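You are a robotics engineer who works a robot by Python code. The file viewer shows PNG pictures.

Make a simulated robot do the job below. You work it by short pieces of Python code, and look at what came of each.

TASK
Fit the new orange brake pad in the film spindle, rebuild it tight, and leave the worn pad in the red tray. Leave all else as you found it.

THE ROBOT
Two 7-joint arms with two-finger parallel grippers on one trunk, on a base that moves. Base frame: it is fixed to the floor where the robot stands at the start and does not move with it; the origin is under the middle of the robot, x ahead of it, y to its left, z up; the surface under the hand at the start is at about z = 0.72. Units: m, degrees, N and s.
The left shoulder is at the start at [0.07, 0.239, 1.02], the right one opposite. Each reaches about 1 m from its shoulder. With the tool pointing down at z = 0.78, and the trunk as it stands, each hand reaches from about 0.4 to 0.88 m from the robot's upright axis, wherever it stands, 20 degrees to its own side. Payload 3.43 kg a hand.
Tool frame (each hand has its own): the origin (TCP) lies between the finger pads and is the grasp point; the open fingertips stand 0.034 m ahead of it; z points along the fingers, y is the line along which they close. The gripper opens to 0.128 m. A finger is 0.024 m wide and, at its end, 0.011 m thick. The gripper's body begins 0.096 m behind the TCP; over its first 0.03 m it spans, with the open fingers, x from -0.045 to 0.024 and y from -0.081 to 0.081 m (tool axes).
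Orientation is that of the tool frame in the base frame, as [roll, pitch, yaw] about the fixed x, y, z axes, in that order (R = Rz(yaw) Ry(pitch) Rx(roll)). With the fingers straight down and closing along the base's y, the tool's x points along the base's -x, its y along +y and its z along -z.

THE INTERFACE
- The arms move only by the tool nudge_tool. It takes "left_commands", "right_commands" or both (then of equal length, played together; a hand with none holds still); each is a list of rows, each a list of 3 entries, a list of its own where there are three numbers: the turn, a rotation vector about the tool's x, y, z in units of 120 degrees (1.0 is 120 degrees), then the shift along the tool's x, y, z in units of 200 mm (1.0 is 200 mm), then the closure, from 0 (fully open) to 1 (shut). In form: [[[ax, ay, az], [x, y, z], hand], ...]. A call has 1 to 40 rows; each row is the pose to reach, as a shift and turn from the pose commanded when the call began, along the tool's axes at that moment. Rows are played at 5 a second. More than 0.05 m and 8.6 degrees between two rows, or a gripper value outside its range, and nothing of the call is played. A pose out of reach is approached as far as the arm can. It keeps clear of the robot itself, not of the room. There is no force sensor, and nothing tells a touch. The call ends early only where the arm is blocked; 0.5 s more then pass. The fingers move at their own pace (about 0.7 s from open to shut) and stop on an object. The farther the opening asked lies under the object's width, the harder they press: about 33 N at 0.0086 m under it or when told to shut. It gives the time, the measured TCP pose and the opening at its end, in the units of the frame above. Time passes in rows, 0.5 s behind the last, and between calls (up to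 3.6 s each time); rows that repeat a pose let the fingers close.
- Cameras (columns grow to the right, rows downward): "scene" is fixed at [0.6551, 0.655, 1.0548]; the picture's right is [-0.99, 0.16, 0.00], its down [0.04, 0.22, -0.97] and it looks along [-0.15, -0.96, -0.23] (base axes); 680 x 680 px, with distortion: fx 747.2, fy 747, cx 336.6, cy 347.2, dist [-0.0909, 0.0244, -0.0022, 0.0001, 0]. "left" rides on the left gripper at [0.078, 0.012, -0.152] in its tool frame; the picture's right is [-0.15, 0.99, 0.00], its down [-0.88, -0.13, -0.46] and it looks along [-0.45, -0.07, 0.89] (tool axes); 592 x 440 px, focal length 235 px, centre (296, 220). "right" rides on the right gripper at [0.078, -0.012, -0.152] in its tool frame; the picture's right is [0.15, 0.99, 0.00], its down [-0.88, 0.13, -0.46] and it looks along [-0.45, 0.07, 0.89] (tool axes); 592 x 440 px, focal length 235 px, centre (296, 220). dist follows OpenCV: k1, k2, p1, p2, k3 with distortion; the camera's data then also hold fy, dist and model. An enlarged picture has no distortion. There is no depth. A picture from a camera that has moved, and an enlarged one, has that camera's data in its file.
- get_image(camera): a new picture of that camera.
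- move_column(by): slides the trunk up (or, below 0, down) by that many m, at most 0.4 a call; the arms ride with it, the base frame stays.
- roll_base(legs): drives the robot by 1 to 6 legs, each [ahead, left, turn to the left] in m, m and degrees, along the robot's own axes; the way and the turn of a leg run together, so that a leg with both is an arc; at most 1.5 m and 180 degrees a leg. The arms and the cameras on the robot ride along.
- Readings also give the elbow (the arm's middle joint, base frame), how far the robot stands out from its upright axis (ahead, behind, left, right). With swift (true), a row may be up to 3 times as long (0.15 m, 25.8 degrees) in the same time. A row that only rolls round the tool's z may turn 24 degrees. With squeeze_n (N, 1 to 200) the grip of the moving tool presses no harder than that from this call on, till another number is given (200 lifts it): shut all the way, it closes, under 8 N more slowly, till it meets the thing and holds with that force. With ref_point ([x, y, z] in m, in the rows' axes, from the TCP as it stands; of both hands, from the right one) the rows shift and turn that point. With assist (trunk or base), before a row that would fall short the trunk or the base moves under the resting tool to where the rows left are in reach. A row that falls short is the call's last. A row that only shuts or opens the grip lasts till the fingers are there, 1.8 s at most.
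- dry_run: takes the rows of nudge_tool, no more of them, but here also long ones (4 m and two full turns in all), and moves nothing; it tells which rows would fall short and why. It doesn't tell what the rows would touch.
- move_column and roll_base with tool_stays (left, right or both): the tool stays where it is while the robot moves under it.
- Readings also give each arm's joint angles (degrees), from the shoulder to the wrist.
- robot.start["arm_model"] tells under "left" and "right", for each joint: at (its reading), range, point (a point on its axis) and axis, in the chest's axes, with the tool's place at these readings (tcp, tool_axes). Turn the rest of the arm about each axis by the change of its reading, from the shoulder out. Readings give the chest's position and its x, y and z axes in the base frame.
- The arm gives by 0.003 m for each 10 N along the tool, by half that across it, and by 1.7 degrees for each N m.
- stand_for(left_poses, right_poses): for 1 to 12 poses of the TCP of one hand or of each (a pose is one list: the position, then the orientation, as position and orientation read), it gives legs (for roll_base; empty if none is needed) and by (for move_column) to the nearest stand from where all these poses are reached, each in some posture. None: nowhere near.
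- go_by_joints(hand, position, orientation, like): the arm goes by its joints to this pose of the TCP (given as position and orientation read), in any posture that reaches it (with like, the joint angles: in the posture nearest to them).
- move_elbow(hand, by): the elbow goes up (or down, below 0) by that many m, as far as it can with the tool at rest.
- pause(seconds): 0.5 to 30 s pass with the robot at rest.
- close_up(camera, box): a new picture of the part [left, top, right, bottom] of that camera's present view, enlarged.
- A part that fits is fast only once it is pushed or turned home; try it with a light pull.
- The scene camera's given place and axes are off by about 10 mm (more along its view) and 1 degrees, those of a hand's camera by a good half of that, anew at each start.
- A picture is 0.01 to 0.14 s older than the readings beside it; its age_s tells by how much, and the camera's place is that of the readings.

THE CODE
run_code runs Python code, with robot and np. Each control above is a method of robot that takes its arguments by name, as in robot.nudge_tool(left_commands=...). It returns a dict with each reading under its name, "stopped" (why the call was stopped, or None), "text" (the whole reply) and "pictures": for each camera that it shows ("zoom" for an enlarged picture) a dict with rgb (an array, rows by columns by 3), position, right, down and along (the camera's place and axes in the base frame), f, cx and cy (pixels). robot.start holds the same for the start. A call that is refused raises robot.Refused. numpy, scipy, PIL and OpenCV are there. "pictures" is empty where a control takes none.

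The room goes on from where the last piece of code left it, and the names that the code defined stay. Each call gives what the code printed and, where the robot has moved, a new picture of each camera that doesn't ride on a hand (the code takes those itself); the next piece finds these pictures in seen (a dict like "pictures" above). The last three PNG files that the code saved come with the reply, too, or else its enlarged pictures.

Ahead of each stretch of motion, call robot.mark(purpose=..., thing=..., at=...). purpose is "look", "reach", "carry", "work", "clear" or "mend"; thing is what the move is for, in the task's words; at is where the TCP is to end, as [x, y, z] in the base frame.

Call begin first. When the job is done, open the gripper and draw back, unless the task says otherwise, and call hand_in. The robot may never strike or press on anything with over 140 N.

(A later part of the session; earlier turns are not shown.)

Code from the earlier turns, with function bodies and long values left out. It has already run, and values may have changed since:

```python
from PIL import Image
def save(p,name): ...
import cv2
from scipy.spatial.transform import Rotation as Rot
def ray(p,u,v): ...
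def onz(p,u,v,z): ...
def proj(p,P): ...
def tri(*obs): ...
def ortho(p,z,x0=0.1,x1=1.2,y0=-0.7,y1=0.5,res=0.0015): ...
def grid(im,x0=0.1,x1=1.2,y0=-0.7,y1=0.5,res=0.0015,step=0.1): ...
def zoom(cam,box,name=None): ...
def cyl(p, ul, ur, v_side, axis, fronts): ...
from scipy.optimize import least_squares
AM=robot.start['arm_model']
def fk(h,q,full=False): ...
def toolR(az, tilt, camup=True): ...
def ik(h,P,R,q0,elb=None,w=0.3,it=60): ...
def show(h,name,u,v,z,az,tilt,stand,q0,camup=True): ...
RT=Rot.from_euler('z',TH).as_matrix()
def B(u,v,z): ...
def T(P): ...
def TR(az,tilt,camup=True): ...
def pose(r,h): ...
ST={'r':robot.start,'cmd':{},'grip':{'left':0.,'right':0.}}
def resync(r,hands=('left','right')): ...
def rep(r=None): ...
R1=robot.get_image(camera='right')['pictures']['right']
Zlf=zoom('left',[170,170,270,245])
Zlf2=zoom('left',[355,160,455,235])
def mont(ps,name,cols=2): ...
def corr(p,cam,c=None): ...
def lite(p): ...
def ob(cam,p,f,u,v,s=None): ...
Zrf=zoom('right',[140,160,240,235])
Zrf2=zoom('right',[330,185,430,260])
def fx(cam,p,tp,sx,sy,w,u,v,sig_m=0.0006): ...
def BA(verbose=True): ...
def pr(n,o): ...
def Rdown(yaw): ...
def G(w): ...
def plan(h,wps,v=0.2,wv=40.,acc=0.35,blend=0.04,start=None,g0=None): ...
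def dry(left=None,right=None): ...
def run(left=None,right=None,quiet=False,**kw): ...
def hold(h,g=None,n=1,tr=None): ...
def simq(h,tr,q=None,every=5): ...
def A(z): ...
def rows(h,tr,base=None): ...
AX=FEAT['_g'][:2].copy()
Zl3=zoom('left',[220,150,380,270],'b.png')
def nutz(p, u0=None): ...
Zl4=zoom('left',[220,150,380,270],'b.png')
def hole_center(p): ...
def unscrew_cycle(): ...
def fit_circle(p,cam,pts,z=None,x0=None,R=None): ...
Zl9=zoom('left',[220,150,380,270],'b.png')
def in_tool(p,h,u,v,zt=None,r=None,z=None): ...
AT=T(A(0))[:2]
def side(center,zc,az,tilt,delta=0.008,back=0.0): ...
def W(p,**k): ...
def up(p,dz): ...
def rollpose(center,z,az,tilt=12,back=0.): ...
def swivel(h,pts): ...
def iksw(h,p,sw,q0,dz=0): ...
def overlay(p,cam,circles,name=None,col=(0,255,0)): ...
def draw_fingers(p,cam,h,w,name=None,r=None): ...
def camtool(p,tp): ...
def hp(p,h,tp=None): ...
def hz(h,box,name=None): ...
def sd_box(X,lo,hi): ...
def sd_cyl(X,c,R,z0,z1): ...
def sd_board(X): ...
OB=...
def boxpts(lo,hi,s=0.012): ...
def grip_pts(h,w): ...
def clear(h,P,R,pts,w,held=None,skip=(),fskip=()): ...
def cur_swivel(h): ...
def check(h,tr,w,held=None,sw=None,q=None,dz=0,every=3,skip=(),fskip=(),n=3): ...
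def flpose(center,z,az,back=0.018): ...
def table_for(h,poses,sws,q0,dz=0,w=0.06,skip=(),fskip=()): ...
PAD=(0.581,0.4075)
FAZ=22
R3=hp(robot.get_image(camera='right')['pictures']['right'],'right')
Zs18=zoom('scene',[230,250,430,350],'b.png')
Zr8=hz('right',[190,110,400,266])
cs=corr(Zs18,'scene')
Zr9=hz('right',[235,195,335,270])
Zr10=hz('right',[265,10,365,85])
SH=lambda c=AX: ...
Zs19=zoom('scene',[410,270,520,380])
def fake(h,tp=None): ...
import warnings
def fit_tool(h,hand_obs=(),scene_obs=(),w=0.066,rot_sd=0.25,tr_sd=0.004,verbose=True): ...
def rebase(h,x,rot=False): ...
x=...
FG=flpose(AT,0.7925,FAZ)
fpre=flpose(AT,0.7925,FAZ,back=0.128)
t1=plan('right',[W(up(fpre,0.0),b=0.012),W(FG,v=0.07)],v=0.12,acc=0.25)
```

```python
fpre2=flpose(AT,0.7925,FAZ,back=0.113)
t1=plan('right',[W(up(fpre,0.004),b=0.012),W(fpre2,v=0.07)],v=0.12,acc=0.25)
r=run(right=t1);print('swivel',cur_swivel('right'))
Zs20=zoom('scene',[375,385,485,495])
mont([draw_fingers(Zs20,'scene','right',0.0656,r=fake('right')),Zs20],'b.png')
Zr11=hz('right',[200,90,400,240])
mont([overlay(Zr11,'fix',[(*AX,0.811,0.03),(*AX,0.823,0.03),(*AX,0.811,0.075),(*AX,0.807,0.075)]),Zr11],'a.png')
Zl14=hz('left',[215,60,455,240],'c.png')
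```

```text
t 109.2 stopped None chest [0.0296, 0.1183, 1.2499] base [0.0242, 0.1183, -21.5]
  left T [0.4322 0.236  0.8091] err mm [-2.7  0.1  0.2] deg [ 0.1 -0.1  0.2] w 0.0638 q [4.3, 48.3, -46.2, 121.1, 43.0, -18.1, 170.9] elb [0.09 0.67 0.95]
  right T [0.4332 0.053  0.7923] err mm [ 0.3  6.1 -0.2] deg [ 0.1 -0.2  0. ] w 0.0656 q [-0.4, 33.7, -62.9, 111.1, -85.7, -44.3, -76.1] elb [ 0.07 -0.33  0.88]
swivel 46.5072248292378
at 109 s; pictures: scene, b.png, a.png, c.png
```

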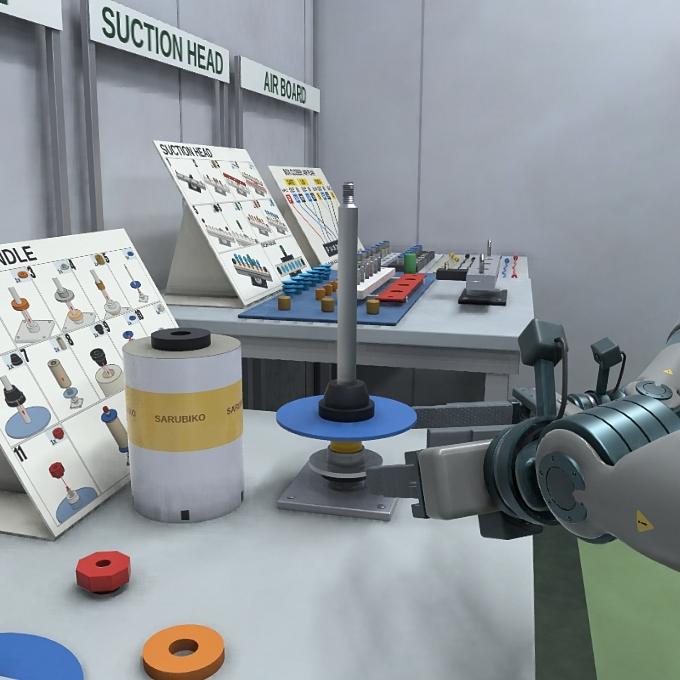

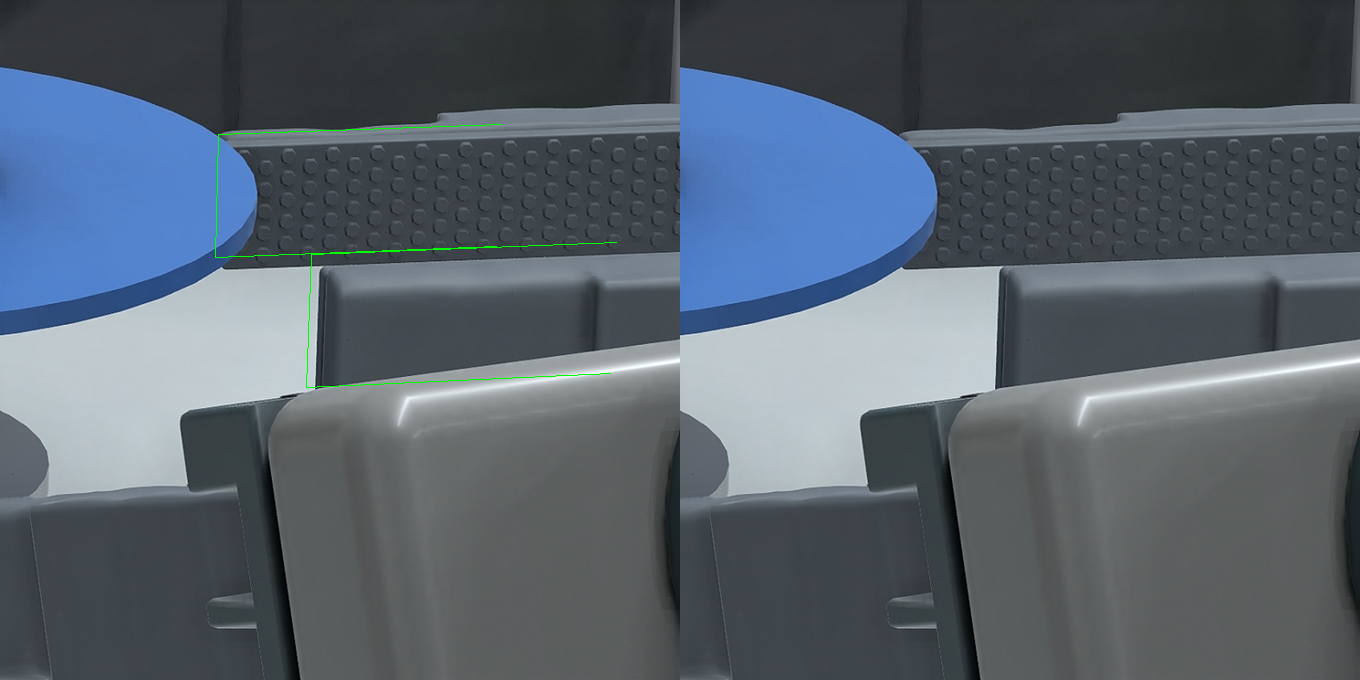

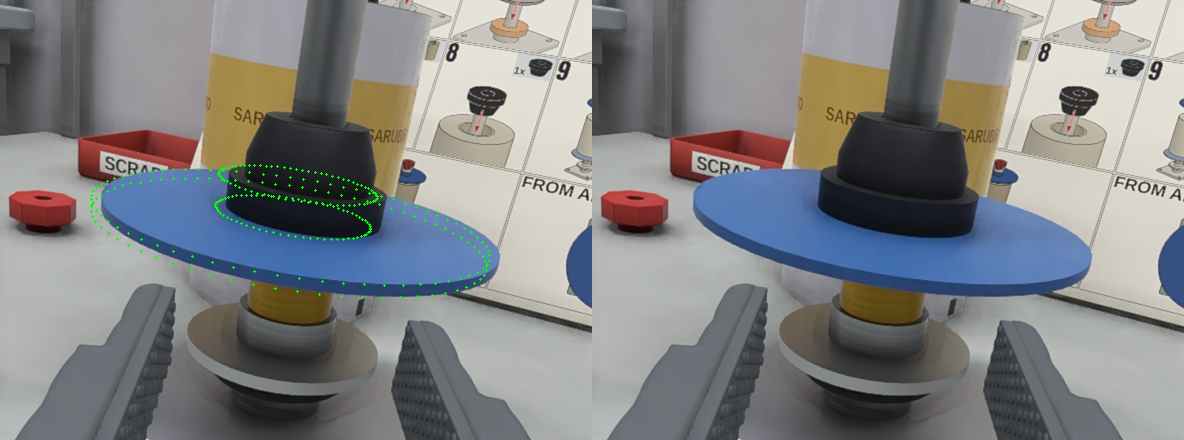

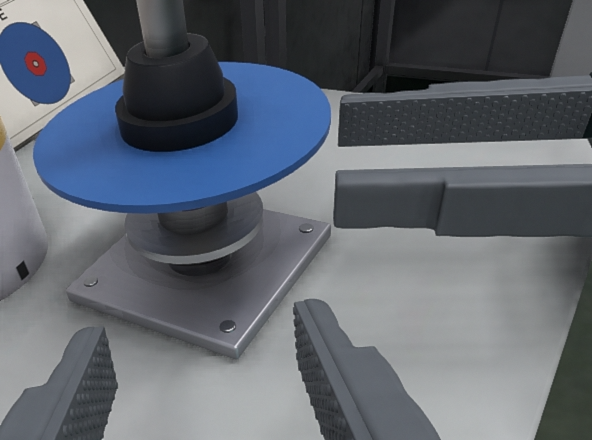

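```python
def edge_fit(p,circles,x0=np.zeros(3),search=(14,7,3),name=None,free=(0,1,2),lines=()):
    """shift (world xyz) that lays model circles on the picture's edges. circles: (cx,cy,z,R,a0,a1), angles measured from the side facing the camera. lines: (cx,cy,R,z0,z1) cylinder outlines"""
    im=cv2.GaussianBlur(np.asarray(p['rgb']).astype(np.float32),(0,0),0.9);H,Wd=im.shape[:2];o=np.array(p['position'])
    X=[];Tn=[]
    for cx,cy,z,Rr,a0,a1 in circles:
        b=np.arctan2(o[1]-cy,o[0]-cx);a=b+np.radians(np.arange(a0,a1+.1,4.))
        X+=list(np.stack([cx+Rr*np.cos(a),cy+Rr*np.sin(a),np.full_like(a,z)],1));Tn+=list(np.stack([-np.sin(a),np.cos(a),0*a],1))
    for cx,cy,Rr,z0,z1 in lines:
        b=np.arctan2(o[1]-cy,o[0]-cx);d=np.arccos(Rr/np.hypot(o[0]-cx,o[1]-cy))
        for s in(-1,1):
            for z in np.linspace(z0,z1,14):X.append([cx+Rr*np.cos(b+s*d),cy+Rr*np.sin(b+s*d),z]);Tn.append([0,0,1.])
    X=np.array(X);Tn=np.array(Tn);x=np.array(x0,float);free=list(free)
    for S in search:
        uv=proj(p,X+x);t=proj(p,X+x+1e-4*Tn)-uv;t/=np.linalg.norm(t,axis=1)[:,None];n=np.stack([-t[:,1],t[:,0]],1)
        ok=(uv[:,0]>S+2)&(uv[:,0]<Wd-S-3)&(uv[:,1]>S+2)&(uv[:,1]<H-S-3)
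        s=np.arange(-S-1,S+1.01,0.5);Q=(uv[:,None,:]+s[None,:,None]*n[:,None,:]).astype(np.float32)
        pr_=cv2.remap(im,Q[...,0],Q[...,1],cv2.INTER_LINEAR);gr=np.linalg.norm(pr_[:,4:]-pr_[:,:-4],axis=2)
        gr=np.sqrt(gr)*np.exp(-0.5*(s[2:-2]/S)**2)[None];k=gr.argmax(1);E=uv+s[2:-2][k][:,None]*n;ok&=gr.max(1)>2.2
        def f(y):
            xx=x.copy();xx[free]=y;return np.r_[((proj(p,X[ok]+xx)-E[ok])*n[ok]).sum(1),(y-np.array(x0)[free])/0.004]
        so=least_squares(f,x[free],loss='cauchy',f_scale=max(0.7,S/5),x_scale=1e-3);x[free]=so.x
    res=so.fun[:-len(free)];out=np.ascontiguousarray(np.asarray(p['rgb']).copy())
    for u,v in proj(p,X+x):
        if abs(u)<5000 and abs(v)<5000:cv2.circle(out,(int(round(u)),int(round(v))),1,(0,255,0),-1)
    if name:Image.fromarray(out).save(name)
    print('edge fit: shift T mm',np.round(T(x)*1e3,1),'inliers %d/%d'%((np.abs(res)<1.5).sum(),len(X)));return x,out
x,o=edge_fit(Zr11,[(*AX,0.807,0.075,-70,70),(*AX,0.811,0.075,80,150),(*AX,0.811,0.075,-150,-80),(*AX,0.811,0.03,-70,70),(*AX,0.7535,0.04,-60,60)],lines=[(*AX,0.01,0.855,0.89),(*AX,0.017,0.776,0.785)],name='a.png')
print('scene check');x2=fit_tool('right',[],[(Zs20,1,1,221,141),(Zs20,-1,1,223,268),(Zs20,1,-1,321,267)],w=0.0656)
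```

```text
edge fit: shift T mm [ 1.6 -3.2  0.9] inliers 177/195
scene check
shift T mm [-1.5  1.4 -1.3] turn deg [-0.08 -0.01  0.1 ] res [ 1.3  0.9 -0.5 -0.2 -0.7 -0.7]
at 109 s; pictures: a.png
```

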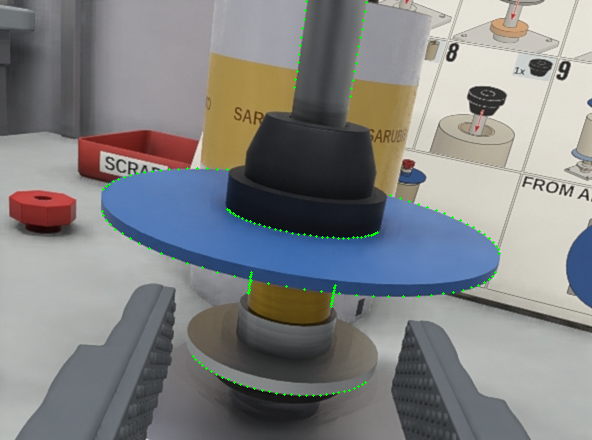

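```python
rebase('right',np.r_[-x,0,0,0])
t1=plan('right',[W(FG,g=G(0.058))],v=0.07,acc=0.2)
r=run(right=t1)
Zr12=hz('right',[170,40,430,240])
FLC=lambda dz=0,c=AX:[(*c,0.807+dz,0.075,-55,55),(*c,0.811+dz,0.075,85,140),(*c,0.811+dz,0.075,-140,-85),(*c,0.811+dz,0.03,-70,70)]
x,o=edge_fit(Zr12,FLC(),lines=[(*AX,0.01,0.85,0.88)],name='a.png')
Zs21=zoom('scene',[300,385,430,515],'b.png')
Zl15=hz('left',[215,60,455,240],'c.png')
```

```text
t 111.6 stopped None chest [0.0299, 0.1195, 1.2491] base [0.0242, 0.1183, -21.5]
  left T [0.4322 0.2362 0.8091] err mm [-2.7  0.3  0.2] deg [ 0.1 -0.1  0.1] w 0.0638 q [4.3, 48.3, -46.1, 121.3, 42.9, -18.2, 171.0] elb [0.08 0.67 0.95]
  right T [0.5215 0.0845 0.7917] err mm [ 0.5  2.  -0.8] deg [ 0.  -0.  -0.1] w 0.0585 q [8.7, 27.4, -61.1, 102.9, -78.0, -39.7, -78.8] elb [ 0.13 -0.29  0.86]
edge fit: shift T mm [-0.  -0.6  1.2] inliers 100/120
at 112 s; pictures: scene, a.png, b.png, c.png
```

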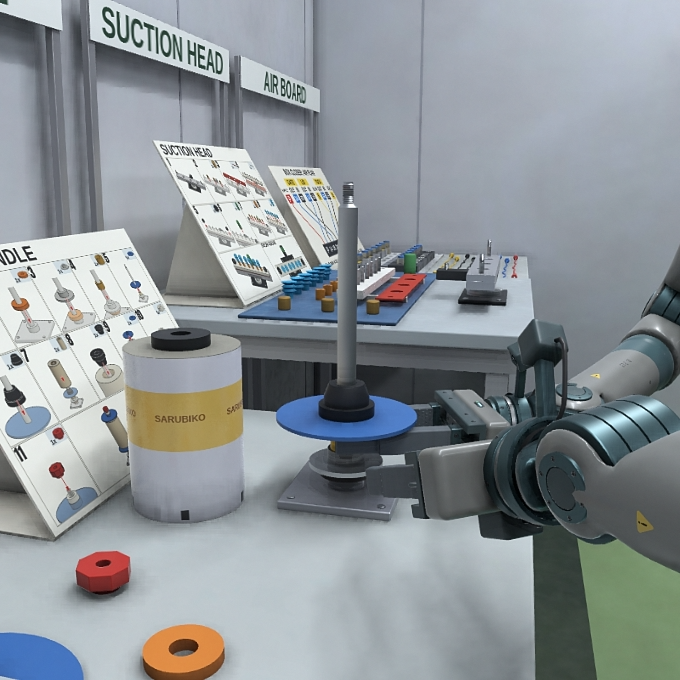

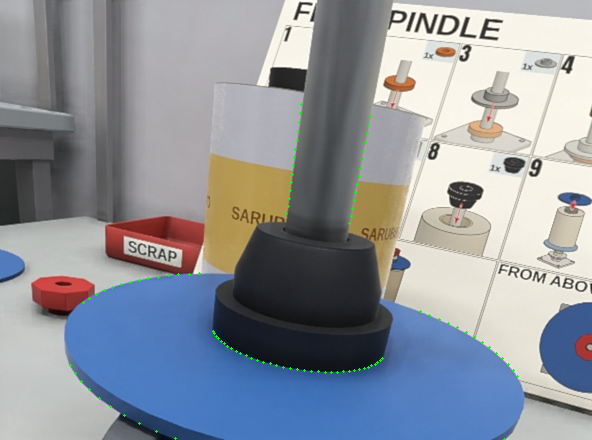

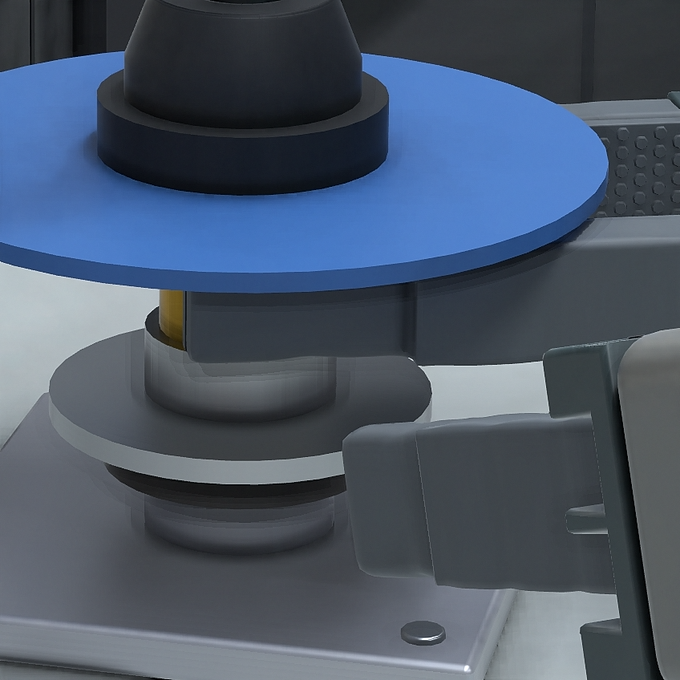

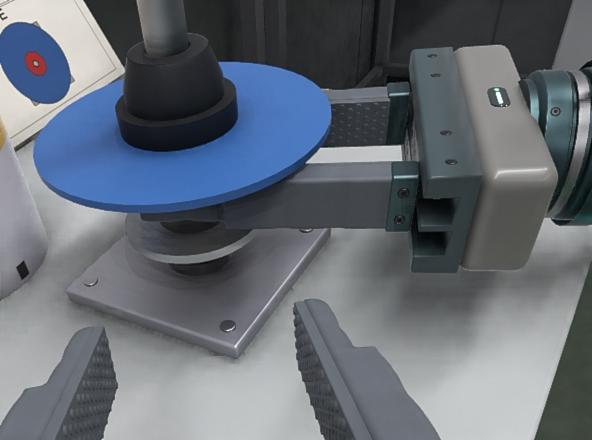

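```python
rebase('right',np.r_[-x,0,0,0])
FG=flpose(AT,0.793,FAZ)
t1=[(FG[0],FG[1],G(0.052))];t1+=hold('right',1.0,1,t1)
r=run(right=t1);LF_ON=ST['cmd']['right']
Zr13=hz('right',[170,40,430,240])
x,o=edge_fit(Zr13,FLC(),lines=[(*AX,0.01,0.85,0.88)],name='a.png')
FLH=[(0.075,0.014,0.018,np.array([0,0,0.018]))]
FTOP=flpose(AT,1.078,36);FHOLD=flpose((0.545,-0.075),1.078,36)
t1=plan('right',[W(flpose(AT,0.93,28),v=0.07,b=0.02),W(FTOP,v=0.07,b=0.008),W(FHOLD,v=0.15)],v=0.15,acc=0.2)
print(len(t1))
for sw in (35,50):check('right',t1,0.04,FLH,sw=sw,every=6 if sw==50 else 0,skip=('lflange','lcone'),fskip=('shaft',))
dry(right=t1)
```

```text
t 112.8 stopped None chest [0.0301, 0.1194, 1.2491] base [0.0242, 0.1183, -21.5]
  left T [0.4323 0.2362 0.8091] err mm [-2.6  0.3  0.2] deg [ 0.1 -0.1  0.1] w 0.0638 q [4.2, 48.3, -46.1, 121.3, 42.9, -18.2, 171.0] elb [0.08 0.67 0.95]
  right T [0.5225 0.0839 0.7931] err mm [1.5 1.4 0.1] deg [-0.1  0.1 -0. ] w 0.0389 q [8.7, 27.5, -61.1, 103.4, -77.1, -39.7, -79.8] elb [ 0.13 -0.29  0.86]
edge fit: shift T mm [-0.1 -0.1  1.2] inliers 100/120
29
sw 35 worst: fore/table 0.029 wrist/table 0.029 body/table 0.030 held/roll 0.037 fore/benchR 0.038 body/plate 0.040
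 0 [0.521 0.082 0.797]    6   26  -56  104  -78  -35  -81  [ 0.11 -0.28  0.86] fore/table 0.029 wrist/table 0.029 body/table 0.030
 6 [0.521 0.081 0.878]    6   29  -51  117  -56  -32 -103  [ 0.11 -0.3   0.87] held/roll 0.037 fore/benchR 0.062 finger/roll 0.095
12 [0.522 0.08  0.961]    8   29  -45  128  -29  -34 -127  [ 0.13 -0.31  0.87] fore/benchR 0.068 held/roll 0.082 body/shaft 0.104
18 [0.523 0.079 1.044]   14   29  -39  137   -6  -42 -144  [ 0.17 -0.31  0.88] fore/benchR 0.084 upper/benchR 0.098 body/shaft 0.104
24 [ 0.528 -0.023  1.078]    5   33  -14  140   30  -38 -169  [ 0.12 -0.34  0.89] fore/itemsR2 0.097 fore/benchR 0.114 fore/itemsR 0.121
28 [ 0.53  -0.086  1.078]   -0   34   -0  137   51  -37 -185  [ 0.09 -0.36  0.9 ] fore/itemsR2 0.086 fore/benchR 0.124 wrist/itemsR2 0.124
sw 50 worst: fore/table 0.029 wrist/table 0.029 body/table 0.030 held/roll 0.037 body/plate 0.040 finger/plate 0.050
every row is in reach
at 113 s; pictures: scene, a.png
```

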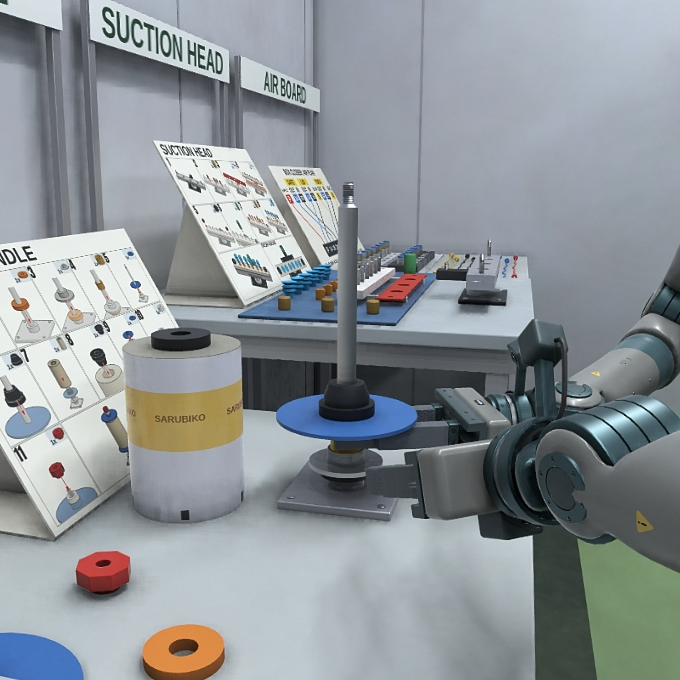

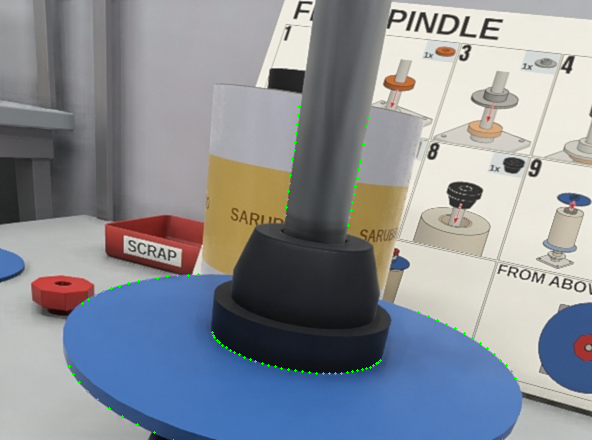

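```python
FTOP=flpose(AT,1.078,33);FHOLD=flpose((0.56,-0.075),1.078,20)
robot.mark(purpose='carry',thing='lower blue flange with the lower cone',at=FHOLD[0].tolist())
t1=plan('right',[W(flpose(AT,0.93,27),v=0.07)],v=0.15,acc=0.15)
r=run(right=t1);print('swivel',cur_swivel('right'))
Zr14=hz('right',[170,40,430,240])
x,o=edge_fit(Zr14,FLC(0.137),lines=[(*AX,0.01,0.99,1.02)],name='a.png')
Zs22=zoom('scene',[268,215,448,395],'b.png')
```

```text
t 116.2 stopped None chest [0.0308, 0.1193, 1.2499] base [0.0242, 0.1183, -21.5]
  left T [0.4325 0.2362 0.809 ] err mm [-2.4  0.3  0.1] deg [ 0.1 -0.1  0.1] w 0.0638 q [4.2, 48.3, -46.0, 121.4, 42.9, -18.2, 171.0] elb [0.08 0.67 0.95]
  right T [0.5221 0.0829 0.9304] err mm [0.6 1.9 0.4] deg [-0.1  0.2  0.1] w 0.0389 q [17.3, 35.0, -62.3, 125.2, -48.5, -44.2, -103.8] elb [ 0.18 -0.34  0.9 ]
swivel 37.04396307235221
edge fit: shift T mm [-0.  -0.   1.2] inliers 99/120
at 116 s; pictures: scene, a.png, b.png
```

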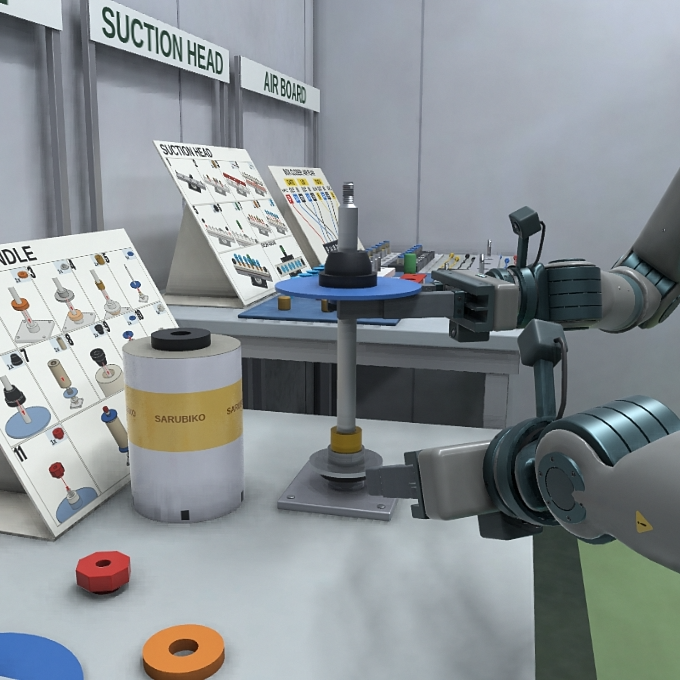

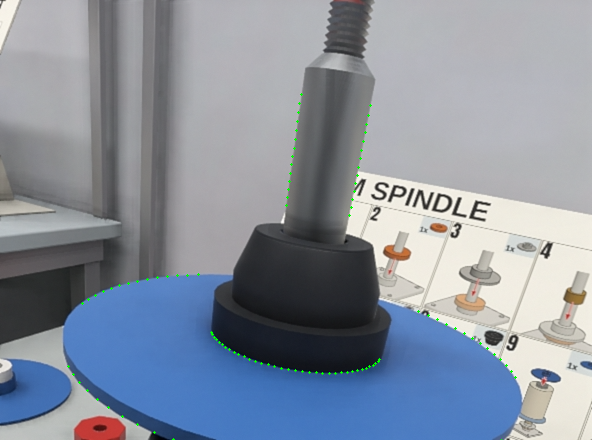

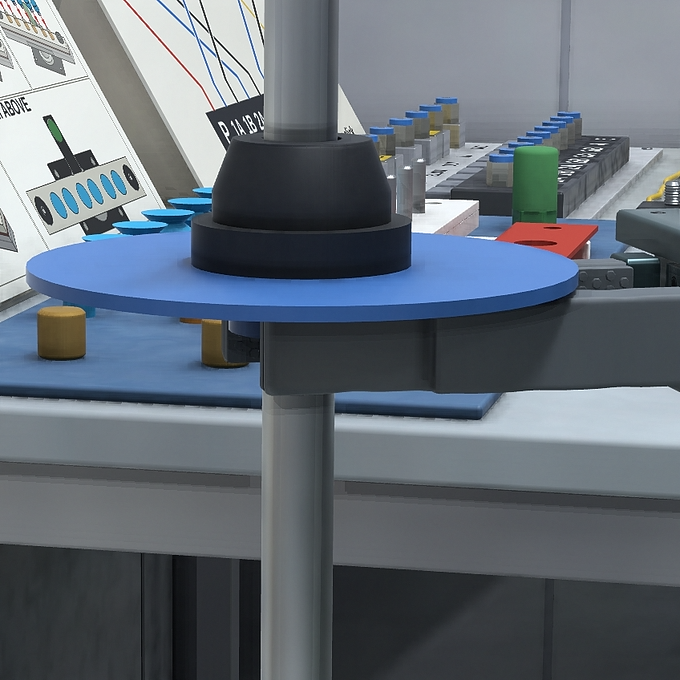

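```python
t1=plan('right',[W(FTOP,v=0.07)],v=0.15,acc=0.15)
t2=plan('right',[W(FHOLD,v=0.12)],v=0.15,acc=0.15,start=FTOP)
dry(right=t1+t2)
r=run(right=t1);print('swivel',cur_swivel('right'))
Zs23=zoom('scene',[268,90,428,250])
dz=1.078-0.793+0.0012
x,o=edge_fit(corr(Zs23,'scene'),[(*AX,0.807+dz,0.075,-80,80),(*AX,0.811+dz,0.075,-80,80),(*AX,0.793+dz,0.02,-80,-30)],lines=[(*AX,0.03,0.812+dz,0.822+dz)],name='b.png')
Zr15=hz('right',[170,40,430,240],'a.png')
if not r['stopped']: r=run(right=t2)
Zr16=hz('right',[170,40,430,240]);mont([Zr15,Zr16],'a.png')
```

```text
every row is in reach
t 119.2 stopped None chest [0.0304, 0.1191, 1.2499] base [0.0241, 0.1183, -21.5]
  left T [0.4324 0.236  0.8091] err mm [-2.5  0.1  0.2] deg [ 0.1 -0.1 -0. ] w 0.0638 q [4.2, 48.3, -46.0, 121.4, 42.9, -18.2, 171.0] elb [0.08 0.67 0.95]
  right T [0.523  0.0803 1.0786] err mm [0.5 0.8 0.6] deg [-0.2 -0.1 -0. ] w 0.0389 q [35.6, 40.2, -63.3, 141.5, -20.7, -55.3, -116.0] elb [ 0.27 -0.37  0.98]
swivel 27.288534920945395
edge fit: shift T mm [-0.8 -0.8  0.1] inliers 110/123
t 122.5 stopped None chest [0.0302, 0.1179, 1.2508] base [0.0242, 0.1183, -21.5]
  left T [0.4323 0.2355 0.8091] err mm [-2.6 -0.4  0.2] deg [ 0.1 -0.1 -0. ] w 0.0638 q [4.2, 48.3, -46.0, 121.4, 42.9, -18.2, 171.0] elb [0.08 0.67 0.95]
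  right T [ 0.5452 -0.0795  1.0803] err mm [2.1 1.7 2.3] deg [-0.2 -0.1 -0.1] w 0.0389 q [26.8, 58.8, -52.0, 142.8, -25.5, -52.2, -102.7] elb [ 0.19 -0.47  1.04]
at 123 s; pictures: scene, b.png, a.png
```

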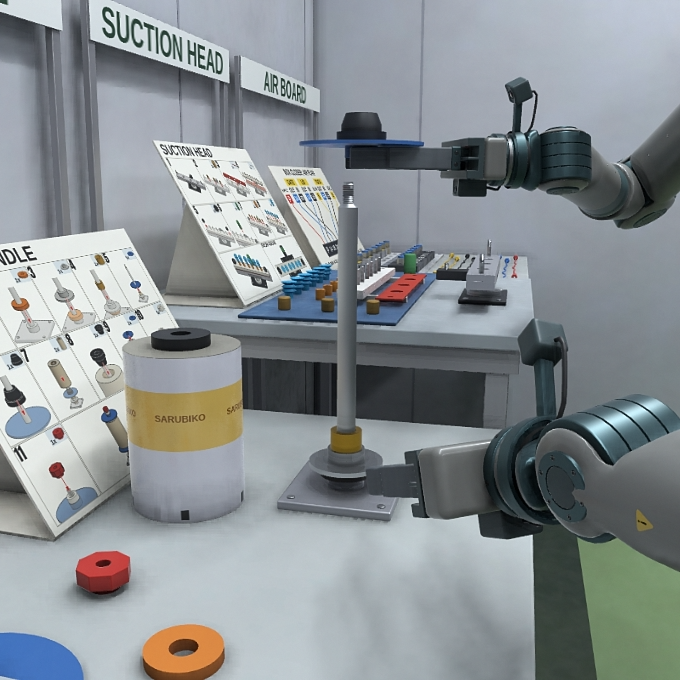

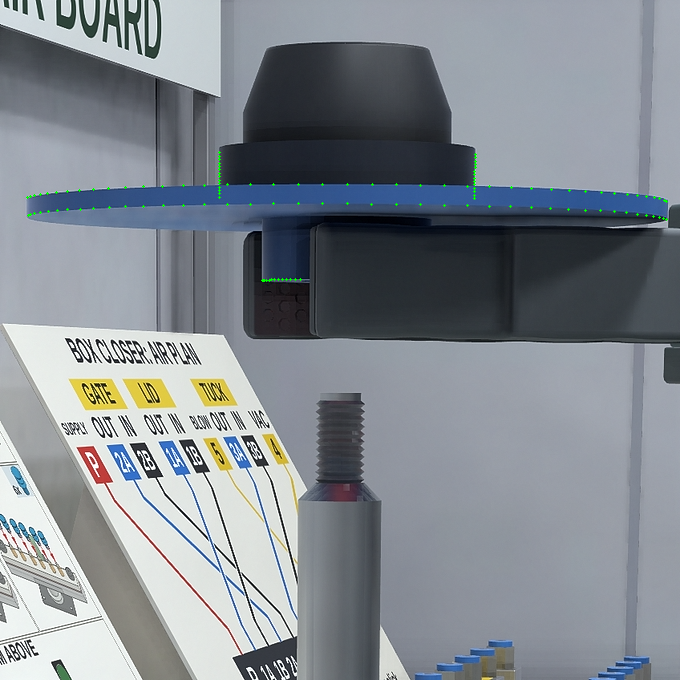

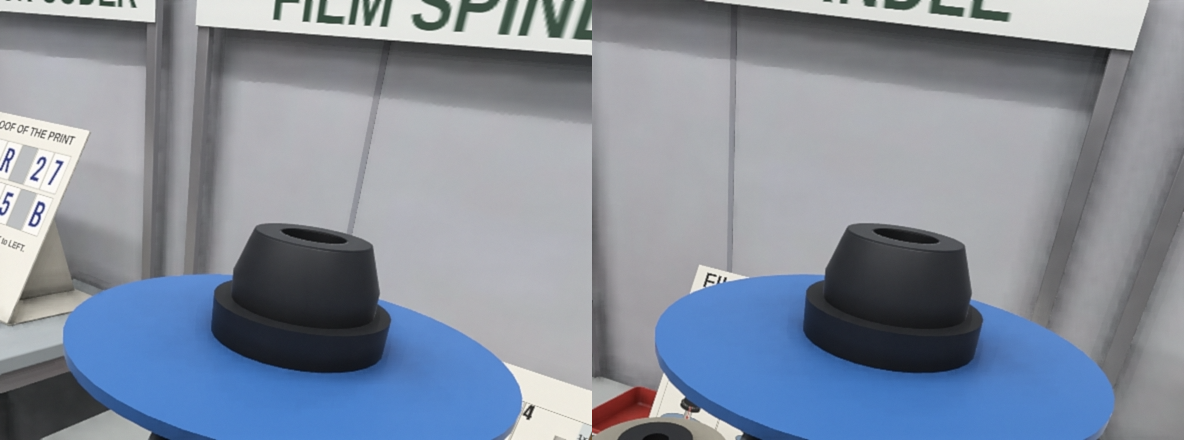

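```python
for k in('lflange','lcone'):OB.pop(k)
OB['rflange']=lambda X:sd_cyl(X,(0.56,-0.075),0.075,1.06,1.135)
def ikmn(h,P,R,q,it=6):
    q=np.array(q,float);rg=np.array(AM[h]['range'])
    for k in range(it):
        p,r,pts,axs=fk(h,q,True);e=np.r_[P-p,0.3*Rot.from_matrix(R@r.T).as_rotvec()]
        J=np.r_[np.cross(axs,p-pts).T,0.3*axs.T];free=np.ones(7)
        for _ in range(2):
            Jf=J*free;dq=np.degrees(Jf.T@np.linalg.solve(Jf@Jf.T+2e-5*np.eye(6),e));free*=((q+dq>rg[:,0])&(q+dq<rg[:,1]))
        q=np.clip(q+dq/max(1,np.abs(dq).max()/15),rg[:,0],rg[:,1])
    p,r=fk(h,q);return q,np.linalg.norm(P-p)+0.3*Rot.from_matrix(R@r.T).magnitude()
def check2(h,tr,w=None,held=None,q=None,every=4,skip=(),fskip=(),n=2):
    q=np.array(ST['r'][h+'_joint angles'] if q is None else q,float)
    C=np.array(ST['r']['chest position']);Ac=np.array(ST['r']['chest axes']).T;worst={};prev=None
    for i,t in enumerate(tr):
        for f in([1] if prev is None else [0.33,0.67,1]):
            P=t[0] if prev is None else prev[0]+(t[0]-prev[0])*f
            R=t[1] if prev is None else Rot.from_rotvec(Rot.from_matrix(t[1]@prev[1].T).as_rotvec()*f).as_matrix()@prev[1]
            q,e=ikmn(h,Ac.T@(P-C),Ac.T@R,q)
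        prev=t;pl=fk(h,q,True)[2];pts=(C+pl@Ac.T)@RT
        c=clear(h,t[0],t[1],pts,w or max(0.03,0.128*(1-t[2])),held,skip,fskip)
        for d,a,b in c: worst[(a,b)]=min(worst.get((a,b),9),d)
        if every and(i%every==0 or i==len(tr)-1):print('%2d'%i,np.round(T(t[0]),3),' '.join('%4.0f'%x for x in q),'!'if e>1e-3 else'','sw%3.0f'%swivel(h,pl),np.round(pts[3],2),' '.join('%s/%s %.3f'%(a,b,d) for d,a,b in c[:n]))
    print(' worst:',' '.join('%s/%s %.3f'%(k[0],k[1],d) for k,d in sorted(worst.items(),key=lambda x:x[1])[:6]));return q
LAZ=-86
DG=side(AT,0.7605,LAZ,22);Dpre=side(AT,0.7635,LAZ,22,back=0.06)
PD=(0.42,0.24);DP=side(PD,0.7605-(0.7535-0.7195),-75,22)
t1=plan('left',[W(side(AT,0.775,-80,22,back=0.11),b=0.04),W(Dpre,v=0.1)],v=0.15)
q=check2('left',t1)
t2=plan('left',[W(DG),W(up(DG,0.32),b=0.005),W(up(DP,0.33),b=0.05),W(DP)],start=Dpre,blend=0.005)
q=check2('left',t2,0.04,q=q,fskip=('shaft',));dry(left=t1+t2)
```

```text
0 [0.44  0.235 0.808]    9   49  -51  119   47  -16  169  sw 16 [0.11 0.67 0.96] finger/table 0.065 body/table 0.081
 4 [0.517 0.205 0.796]   83   31 -147   98   75   35  171 ! sw-50 [0.41 0.58 1.18] finger/plate 0.047 finger/table 0.053
 7 [0.532 0.168 0.787]   83   26 -147   95   76   35  171 ! sw-49 [0.43 0.54 1.17] finger/plate 0.032 finger/shaft 0.044
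 worst: finger/plate 0.032 finger/shaft 0.044 finger/table 0.044 finger/roll 0.053 body/table 0.060 fore/itemsL 0.064
 0 [0.533 0.161 0.787]   83   25 -147   95   77   35  171 ! sw-49 [0.43 0.53 1.17] finger/plate 0.032 finger/table 0.044
 4 [0.536 0.108 0.869]   92   21 -147  102   85   33  171 ! sw-48 [0.45 0.5  1.24] body/roll 0.041 finger/roll 0.062
 8 [0.536 0.108 1.029]  112   23 -147  117   95   29  171 ! sw-49 [0.42 0.52 1.37] finger/rflange 0.081 body/shaft 0.095
12 [0.483 0.175 1.094]   84   55  -95  126  111  -19  148  sw -4 [0.31 0.7  1.22] upper/cam 0.084 fore/cam 0.098
16 [0.415 0.258 1.013]   73   70 -100  135  109  -11  136  sw-11 [0.2  0.76 1.19] upper/cam 0.078 fore/cam 0.092
20 [0.415 0.258 0.853]   37   62  -79  118  126  -14   99  sw -7 [0.18 0.73 1.07] fore/itemsL 0.072 fore/benchL 0.086
24 [0.415 0.258 0.75 ]   22   53  -67  104  133  -22   81  sw -0 [0.15 0.69 1.  ] finger/table 0.007 body/table 0.023
 worst: finger/table 0.007 body/table 0.023 fore/benchL 0.028 finger/plate 0.031 body/roll 0.037 wrist/table 0.048
every row is in reach
at 123 s; pictures: scene
```

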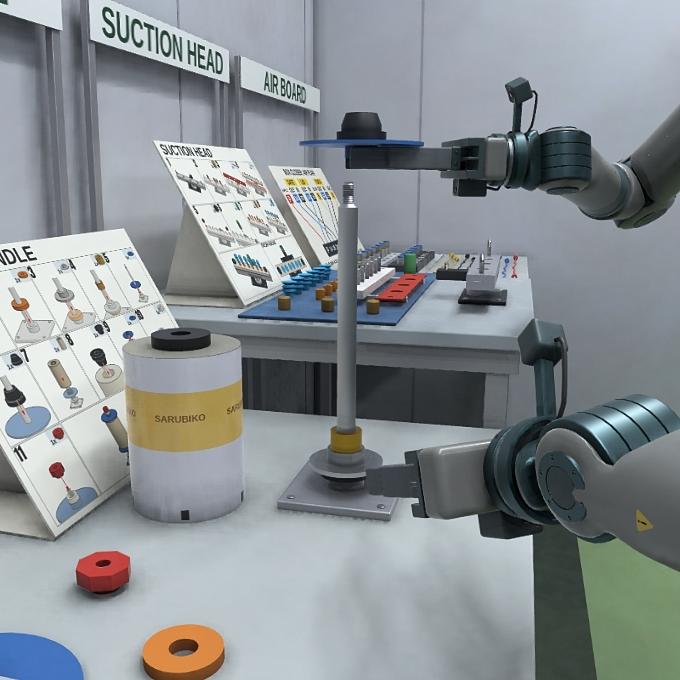

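```python
q45,e,el=iksw('left',ST['cmd']['left'],46,ST['r']['left_joint angles']);print(np.round(q45),el)
q=check2('left',t1,q=q45)
q=check2('left',t2,0.04,q=q,fskip=('shaft',))
WG=side(AT,0.7435,LAZ,36,delta=0.007);TRY=side((0.915,0.365),0.724,-27,36,delta=0.007)
t3=plan('left',[W(side(PD,0.80,-75,24,back=0.03),b=0.03),W(side(AT,0.775,LAZ,36,back=0.07),b=0.02),W(WG,b=0.002),W(up(WG,0.33),b=0.005),W(side((0.66,0.33),1.05,-50,36),b=0.08),W(up(TRY,0.09),b=0.03),W(TRY)],start=DP)
q=check2('left',t3,0.06,q=q,fskip=('shaft',))
PG=side(PAD,0.7205,-25,22,delta=0.007);NP=side(AT,0.7445,LAZ,22,delta=0.007)
t4=plan('left',[W(up(TRY,0.08),b=0.03),W(side(PAD,0.80,-25,24,back=0.02),b=0.04),W(PG,b=0.002),W(up(PG,0.10),b=0.04),W(side((0.54,0.2),1.07,-80,22),b=0.04),W(up(NP,0.33),b=0.005),W(NP)],start=TRY)
q=check2('left',t4,0.06,q=q,fskip=('shaft','newpad'))
```

```text
[ -9.  31. -20. 120.  64. -39. 139.] [0.0108 0.5727 0.8779]
 0 [0.44  0.235 0.808]   -8   32  -21  119   66  -39  137  sw 45 [0.02 0.58 0.88] finger/table 0.065 body/table 0.081
 4 [0.517 0.205 0.796]   16   29  -30   94   95  -58  109  sw 45 [0.17 0.56 0.89] finger/plate 0.047 finger/table 0.053
 7 [0.532 0.168 0.787]   21   25  -34   87   95  -62  105  sw 48 [0.21 0.53 0.89] finger/plate 0.032 finger/shaft 0.044
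 worst: finger/plate 0.032 finger/shaft 0.044 finger/table 0.044 finger/roll 0.053 fore/benchL 0.056 body/table 0.060
 0 [0.533 0.161 0.787]   21   24  -34   87   95  -62  106  sw 49 [0.21 0.52 0.89] finger/plate 0.032 finger/table 0.044
 4 [0.536 0.108 0.869]   26   22  -37   97   88  -60  122  sw 51 [0.24 0.51 0.9 ] body/roll 0.041 finger/roll 0.062
 8 [0.536 0.108 1.029]   37   25  -35  110   86  -66  145  sw 50 [0.3  0.53 0.95] upper/benchL 0.059 upper/itemsL 0.068
12 [0.483 0.175 1.094]   36   34  -27  126   88  -67  159  sw 47 [0.28 0.59 0.97] upper/itemsL 0.044 fore/itemsL 0.058
16 [0.415 0.258 1.013]   10   47  -16  135   89  -57  149  sw 36 [0.12 0.67 0.96] fore/itemsL 0.125 fore/benchL 0.144
20 [0.415 0.258 0.853]   -1   40  -20  118   91  -52  121  sw 35 [0.06 0.63 0.92] fore/benchL 0.078 fore/itemsL 0.104
24 [0.415 0.258 0.75 ]   -4   35  -22  104   95  -52  103  sw 37 [0.05 0.59 0.89] finger/table 0.007 body/table 0.023
 worst: finger/table 0.007 body/table 0.023 finger/plate 0.031 body/roll 0.037 upper/itemsL 0.044 wrist/table 0.048
 0 [0.414 0.261 0.757]   -4   35  -22  105   95  -52  104  sw 37 [0.05 0.6  0.89] finger/table 0.013 body/table 0.030
 4 [0.465 0.233 0.816]   11   36  -28  108   85  -59  122  sw 40 [0.14 0.6  0.91] fore/benchL 0.063 finger/table 0.069
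 8 [0.536 0.109 0.776]   26   20  -40   90   74  -64  124  sw 51 [0.24 0.49 0.89] finger/plate 0.015 finger/table 0.027
12 [0.537 0.103 0.926]   35   21  -38  106   74  -74  144  sw 51 [0.29 0.5  0.93] finger/roll 0.057 upper/benchL 0.065
16 [0.537 0.103 1.085]   49   20  -35  112   80  -84  161  sw 52 [0.37 0.5  1.  ] finger/rflange 0.071 upper/itemsL 0.105
20 [0.599 0.231 1.09 ]   46   31  -26  113   76  -81  166  sw 51 [0.33 0.58 1.01] upper/itemsL 0.051 fore/itemsL 0.065
24 [0.69  0.342 1.043]   41   35  -22  103   66  -73  166  sw 50 [0.3 0.6 1. ] upper/itemsL 0.043 fore/itemsL 0.057
28 [0.806 0.359 0.935]   43   26  -25   77   56  -59  157  sw 54 [0.33 0.54 0.99] upper/itemsL 0.062 finger/board 0.075
32 [0.903 0.371 0.816]   55   12  -23   30   63  -37  132  sw 63 [0.4  0.44 1.03] finger/tray 0.026 finger/board 0.036
35 [0.903 0.371 0.754]   55    7  -10   16   64  -32  114 ! sw 76 [0.41 0.42 1.04] finger/tray -0.001 finger/table 0.004
 worst: finger/tray -0.001 finger/table 0.004 finger/plate 0.015 body/roll 0.027 body/tray 0.029 body/table 0.030
 0 [0.903 0.371 0.76 ]   56    7   -9   16   63  -33  114 ! sw 77 [0.41 0.42 1.04] finger/tray -0.001 finger/table 0.011
 4 [0.833 0.381 0.832]   38   16  -14   64   48  -47  149  sw 66 [0.32 0.48 0.94] finger/tray 0.043 finger/board 0.046
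 8 [0.677 0.404 0.828]   13   23   -7   97   46  -48  158  sw 60 [0.16 0.53 0.87] fore/benchL 0.051 finger/nut 0.059
12 [0.555 0.42  0.783]   -8   27   -3  107   53  -33  151  sw 50 [0.02 0.55 0.87] fore/benchL 0.037 finger/table 0.039
16 [0.561 0.401 0.862]   -4   29   -2  116   52  -43  157  sw 52 [0.05 0.57 0.87] fore/benchL 0.065 body/benchL 0.077
20 [0.548 0.305 0.985]   14   37  -11  121   75  -58  154  sw 47 [0.15 0.62 0.92] fore/itemsL 0.087 fore/benchL 0.096
24 [0.537 0.195 1.093]   37   30  -23  116   91  -73  152  sw 52 [0.29 0.57 0.97] upper/itemsL 0.045 upper/benchL 0.058
28 [0.536 0.109 1.026]   35   22  -31  110   85  -70  144  sw 54 [0.3  0.51 0.94] upper/benchL 0.062 fore/benchL 0.076
32 [0.536 0.109 0.868]   24   20  -33   97   86  -64  122  sw 55 [0.24 0.5  0.89] body/roll 0.042 finger/roll 0.052
36 [0.536 0.109 0.768]   21   17  -33   83   89  -62  105  sw 57 [0.22 0.47 0.87] finger/plate 0.013 finger/table 0.025
 worst: finger/tray -0.001 finger/table 0.003 finger/plate 0.013 body/table 0.019 finger/uflange 0.030 body/tray 0.032
at 123 s; pictures: none, as the robot has not moved
```

```python
robot.mark(purpose='reach',thing='steel brake disc with the brass spacer',at=DG[0].tolist())
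r=robot.move_elbow(hand='left',by=-0.072);ST['r']=r;rep();print(r['text'].splitlines()[-1]);print('swivel',cur_swivel('left'))
q=check2('left',t1,every=0)
r=run(left=t1);print('swivel',cur_swivel('left'))
Zl16=hz('left',[196,60,396,210])
DC=lambda c=AX,dz=0:[(*c,0.7535+dz,0.04,-70,70),(*c,0.7585+dz,0.04,-130,130),(*c,0.7725+dz,0.02,-70,70),(*c,0.793+dz,0.017,-110,110)]
x,o=edge_fit(Zl16,DC(),lines=[(*AX,0.01,0.80,0.86),(*AX,0.017,0.776,0.79)]);mont([o,Zl16],'a.png')
```

```text
t 124.0 stopped None chest [0.0282, 0.1174, 1.2503] base [0.0242, 0.1183, -21.5]
  left T [0.4333 0.235  0.8109] err mm [-1.7 -0.9  2. ] deg [ 0.1 -0.1 -0.1] w 0.0638 q [-10.0, 31.2, -19.7, 121.2, 63.0, -38.8, 139.0] elb [0.01 0.57 0.88]
  right T [ 0.5435 -0.0806  1.0798] err mm [0.4 0.6 1.8] deg [-0.1 -0.  -0.1] w 0.0389 q [26.6, 58.8, -52.0, 142.6, -25.7, -52.0, -102.6] elb [ 0.19 -0.47  1.04]
chest axes: [[0.929, -0.3702, -0.002], [0.3702, 0.929, 0.0006], [0.0017, -0.0014, 1.0]]
swivel 45.8553033338448
 worst: finger/plate 0.032 finger/shaft 0.044 finger/table 0.044 finger/roll 0.053 fore/benchL 0.057 body/table 0.060
t 126.2 stopped None chest [0.0298, 0.1183, 1.2506] base [0.0242, 0.1183, -21.5]
  left T [0.5315 0.1688 0.7875] err mm [-0.6  0.7  0.1] deg [ 0.  -0.1 -0. ] w 0.0638 q [20.7, 25.4, -33.7, 88.2, 95.2, -61.4, 105.6] elb [0.21 0.53 0.89]
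  right T [ 0.5435 -0.0805  1.0798] err mm [0.4 0.6 1.8] deg [-0.1 -0.  -0. ] w 0.0389 q [26.6, 58.8, -52.0, 142.8, -25.7, -52.1, -102.6] elb [ 0.19 -0.47  1.04]
swivel 47.499247824358456
edge fit: shift T mm [2.7 0.  0.7] inliers 215/250
at 126 s; pictures: scene, a.png
```

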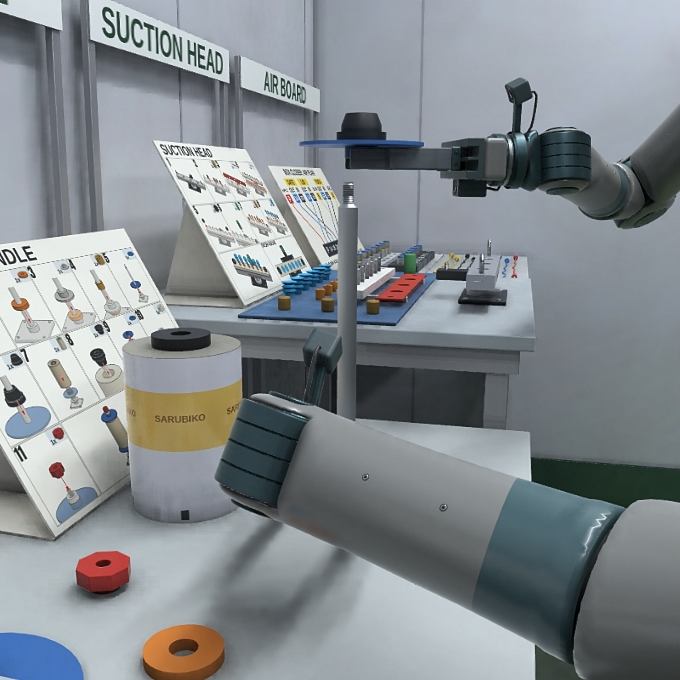

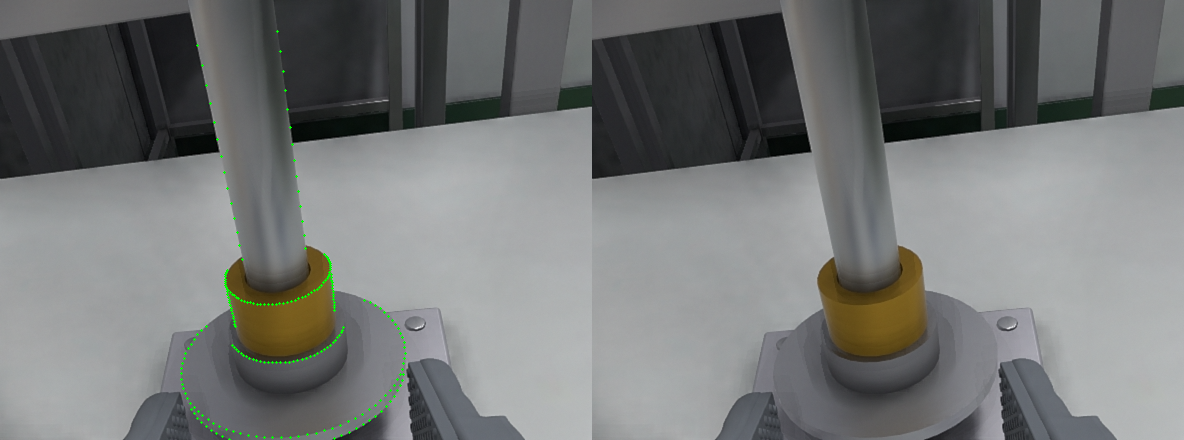

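```python
I0=(np.zeros(3),np.eye(3))
def tool_pt(p,h,u,v,zt):
    o,d=ray(hp(p,h,I0),u,v);return o+d*(zt-o[2])/d[2]
for p,uv,zt in [(Zl3,(283,211),0.0155),(Zl4,(283.5,211),0.0155)]: print(tool_pt(p,'left',*uv,zt))
c=[tool_pt(Zl3,'left',u,v,0.0155) for u,v in [(229,122),(311,113),(380,162),(384,236),(334,292),(257,300),(191,259),(179,186)]]
print(np.mean(c,0),np.linalg.norm(np.array(c)-np.mean(c,0),axis=1))
for uv in [(140,161),(159,246),(419,124),(424,208)]: print(tool_pt(Zl9,'left',*uv,0.034))
for p,uv in [(Zlf,(293,167)),(Zlf,(336,308)),(Zlf2,(112,108)),(Zlf2,(109,260))]: print(tool_pt(p,'left',*uv,0.034))
for p,uv in [(Zrf,(476,134)),(Zrf,(477,287)),(Zrf2,(262,113)),(Zrf2,(216,249))]: print(tool_pt(p,'right',*uv,0.034))
```

```text
[ 0.0033 -0.0001  0.0155]
[0.0033 0.     0.0155]
[ 0.0032 -0.0001  0.0155] [0.0228 0.0226 0.0232 0.0227 0.0228 0.0227 0.0234 0.0228]
[ 0.0121 -0.0325  0.034 ]
[-0.0101 -0.0324  0.034 ]
[0.0126 0.0321 0.034 ]
[-0.0083  0.032   0.034 ]
[ 0.0122 -0.0657  0.034 ]
[-0.0113 -0.0656  0.034 ]
[0.013  0.0649 0.034 ]
[-0.0103  0.0649  0.034 ]
[ 0.0121 -0.0652  0.034 ]
[-0.0117 -0.0651  0.034 ]
[0.0117 0.0656 0.034 ]
[-0.0114  0.0652  0.034 ]
at 126 s; pictures: none, as the robot has not moved
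```

```python
rebase('left',np.r_[-x,0,0,0])
t1=plan('left',[W(side(AT,0.762,LAZ,22,back=0.03),b=0.01),W(DG,g=G(0.056))],v=0.06,acc=0.15)
r=run(left=t1)
Zl17=hz('left',[196,110,396,260])
x,o=edge_fit(Zl17,[(*AX,0.7535,0.04,-25,25),(*AX,0.7585,0.04,-25,25),(*AX,0.7585,0.02,-60,60),(*AX,0.7725,0.02,-70,70),(*AX,0.793,0.017,-110,110)],lines=[(*AX,0.01,0.80,0.82),(*AX,0.017,0.776,0.79)]);mont([o,Zl17],'a.png')
```

```text
t 128.9 stopped None chest [0.0297, 0.1179, 1.2506] base [0.0242, 0.1183, -21.5]
  left T [0.536  0.1073 0.7862] err mm [-0.3 -1.   1.8] deg [-0.  0.  0.] w 0.0568 q [22.7, 20.0, -37.0, 86.6, 90.3, -58.6, 109.1] elb [0.22 0.49 0.88]
  right T [ 0.5436 -0.0808  1.0797] err mm [0.5 0.4 1.7] deg [-0.1 -0.  -0.1] w 0.0389 q [26.6, 58.8, -52.0, 142.8, -25.7, -52.1, -102.6] elb [ 0.19 -0.47  1.04]
edge fit: shift T mm [ 0.5  1.  -1.8] inliers 161/205
at 129 s; pictures: scene, a.png
```

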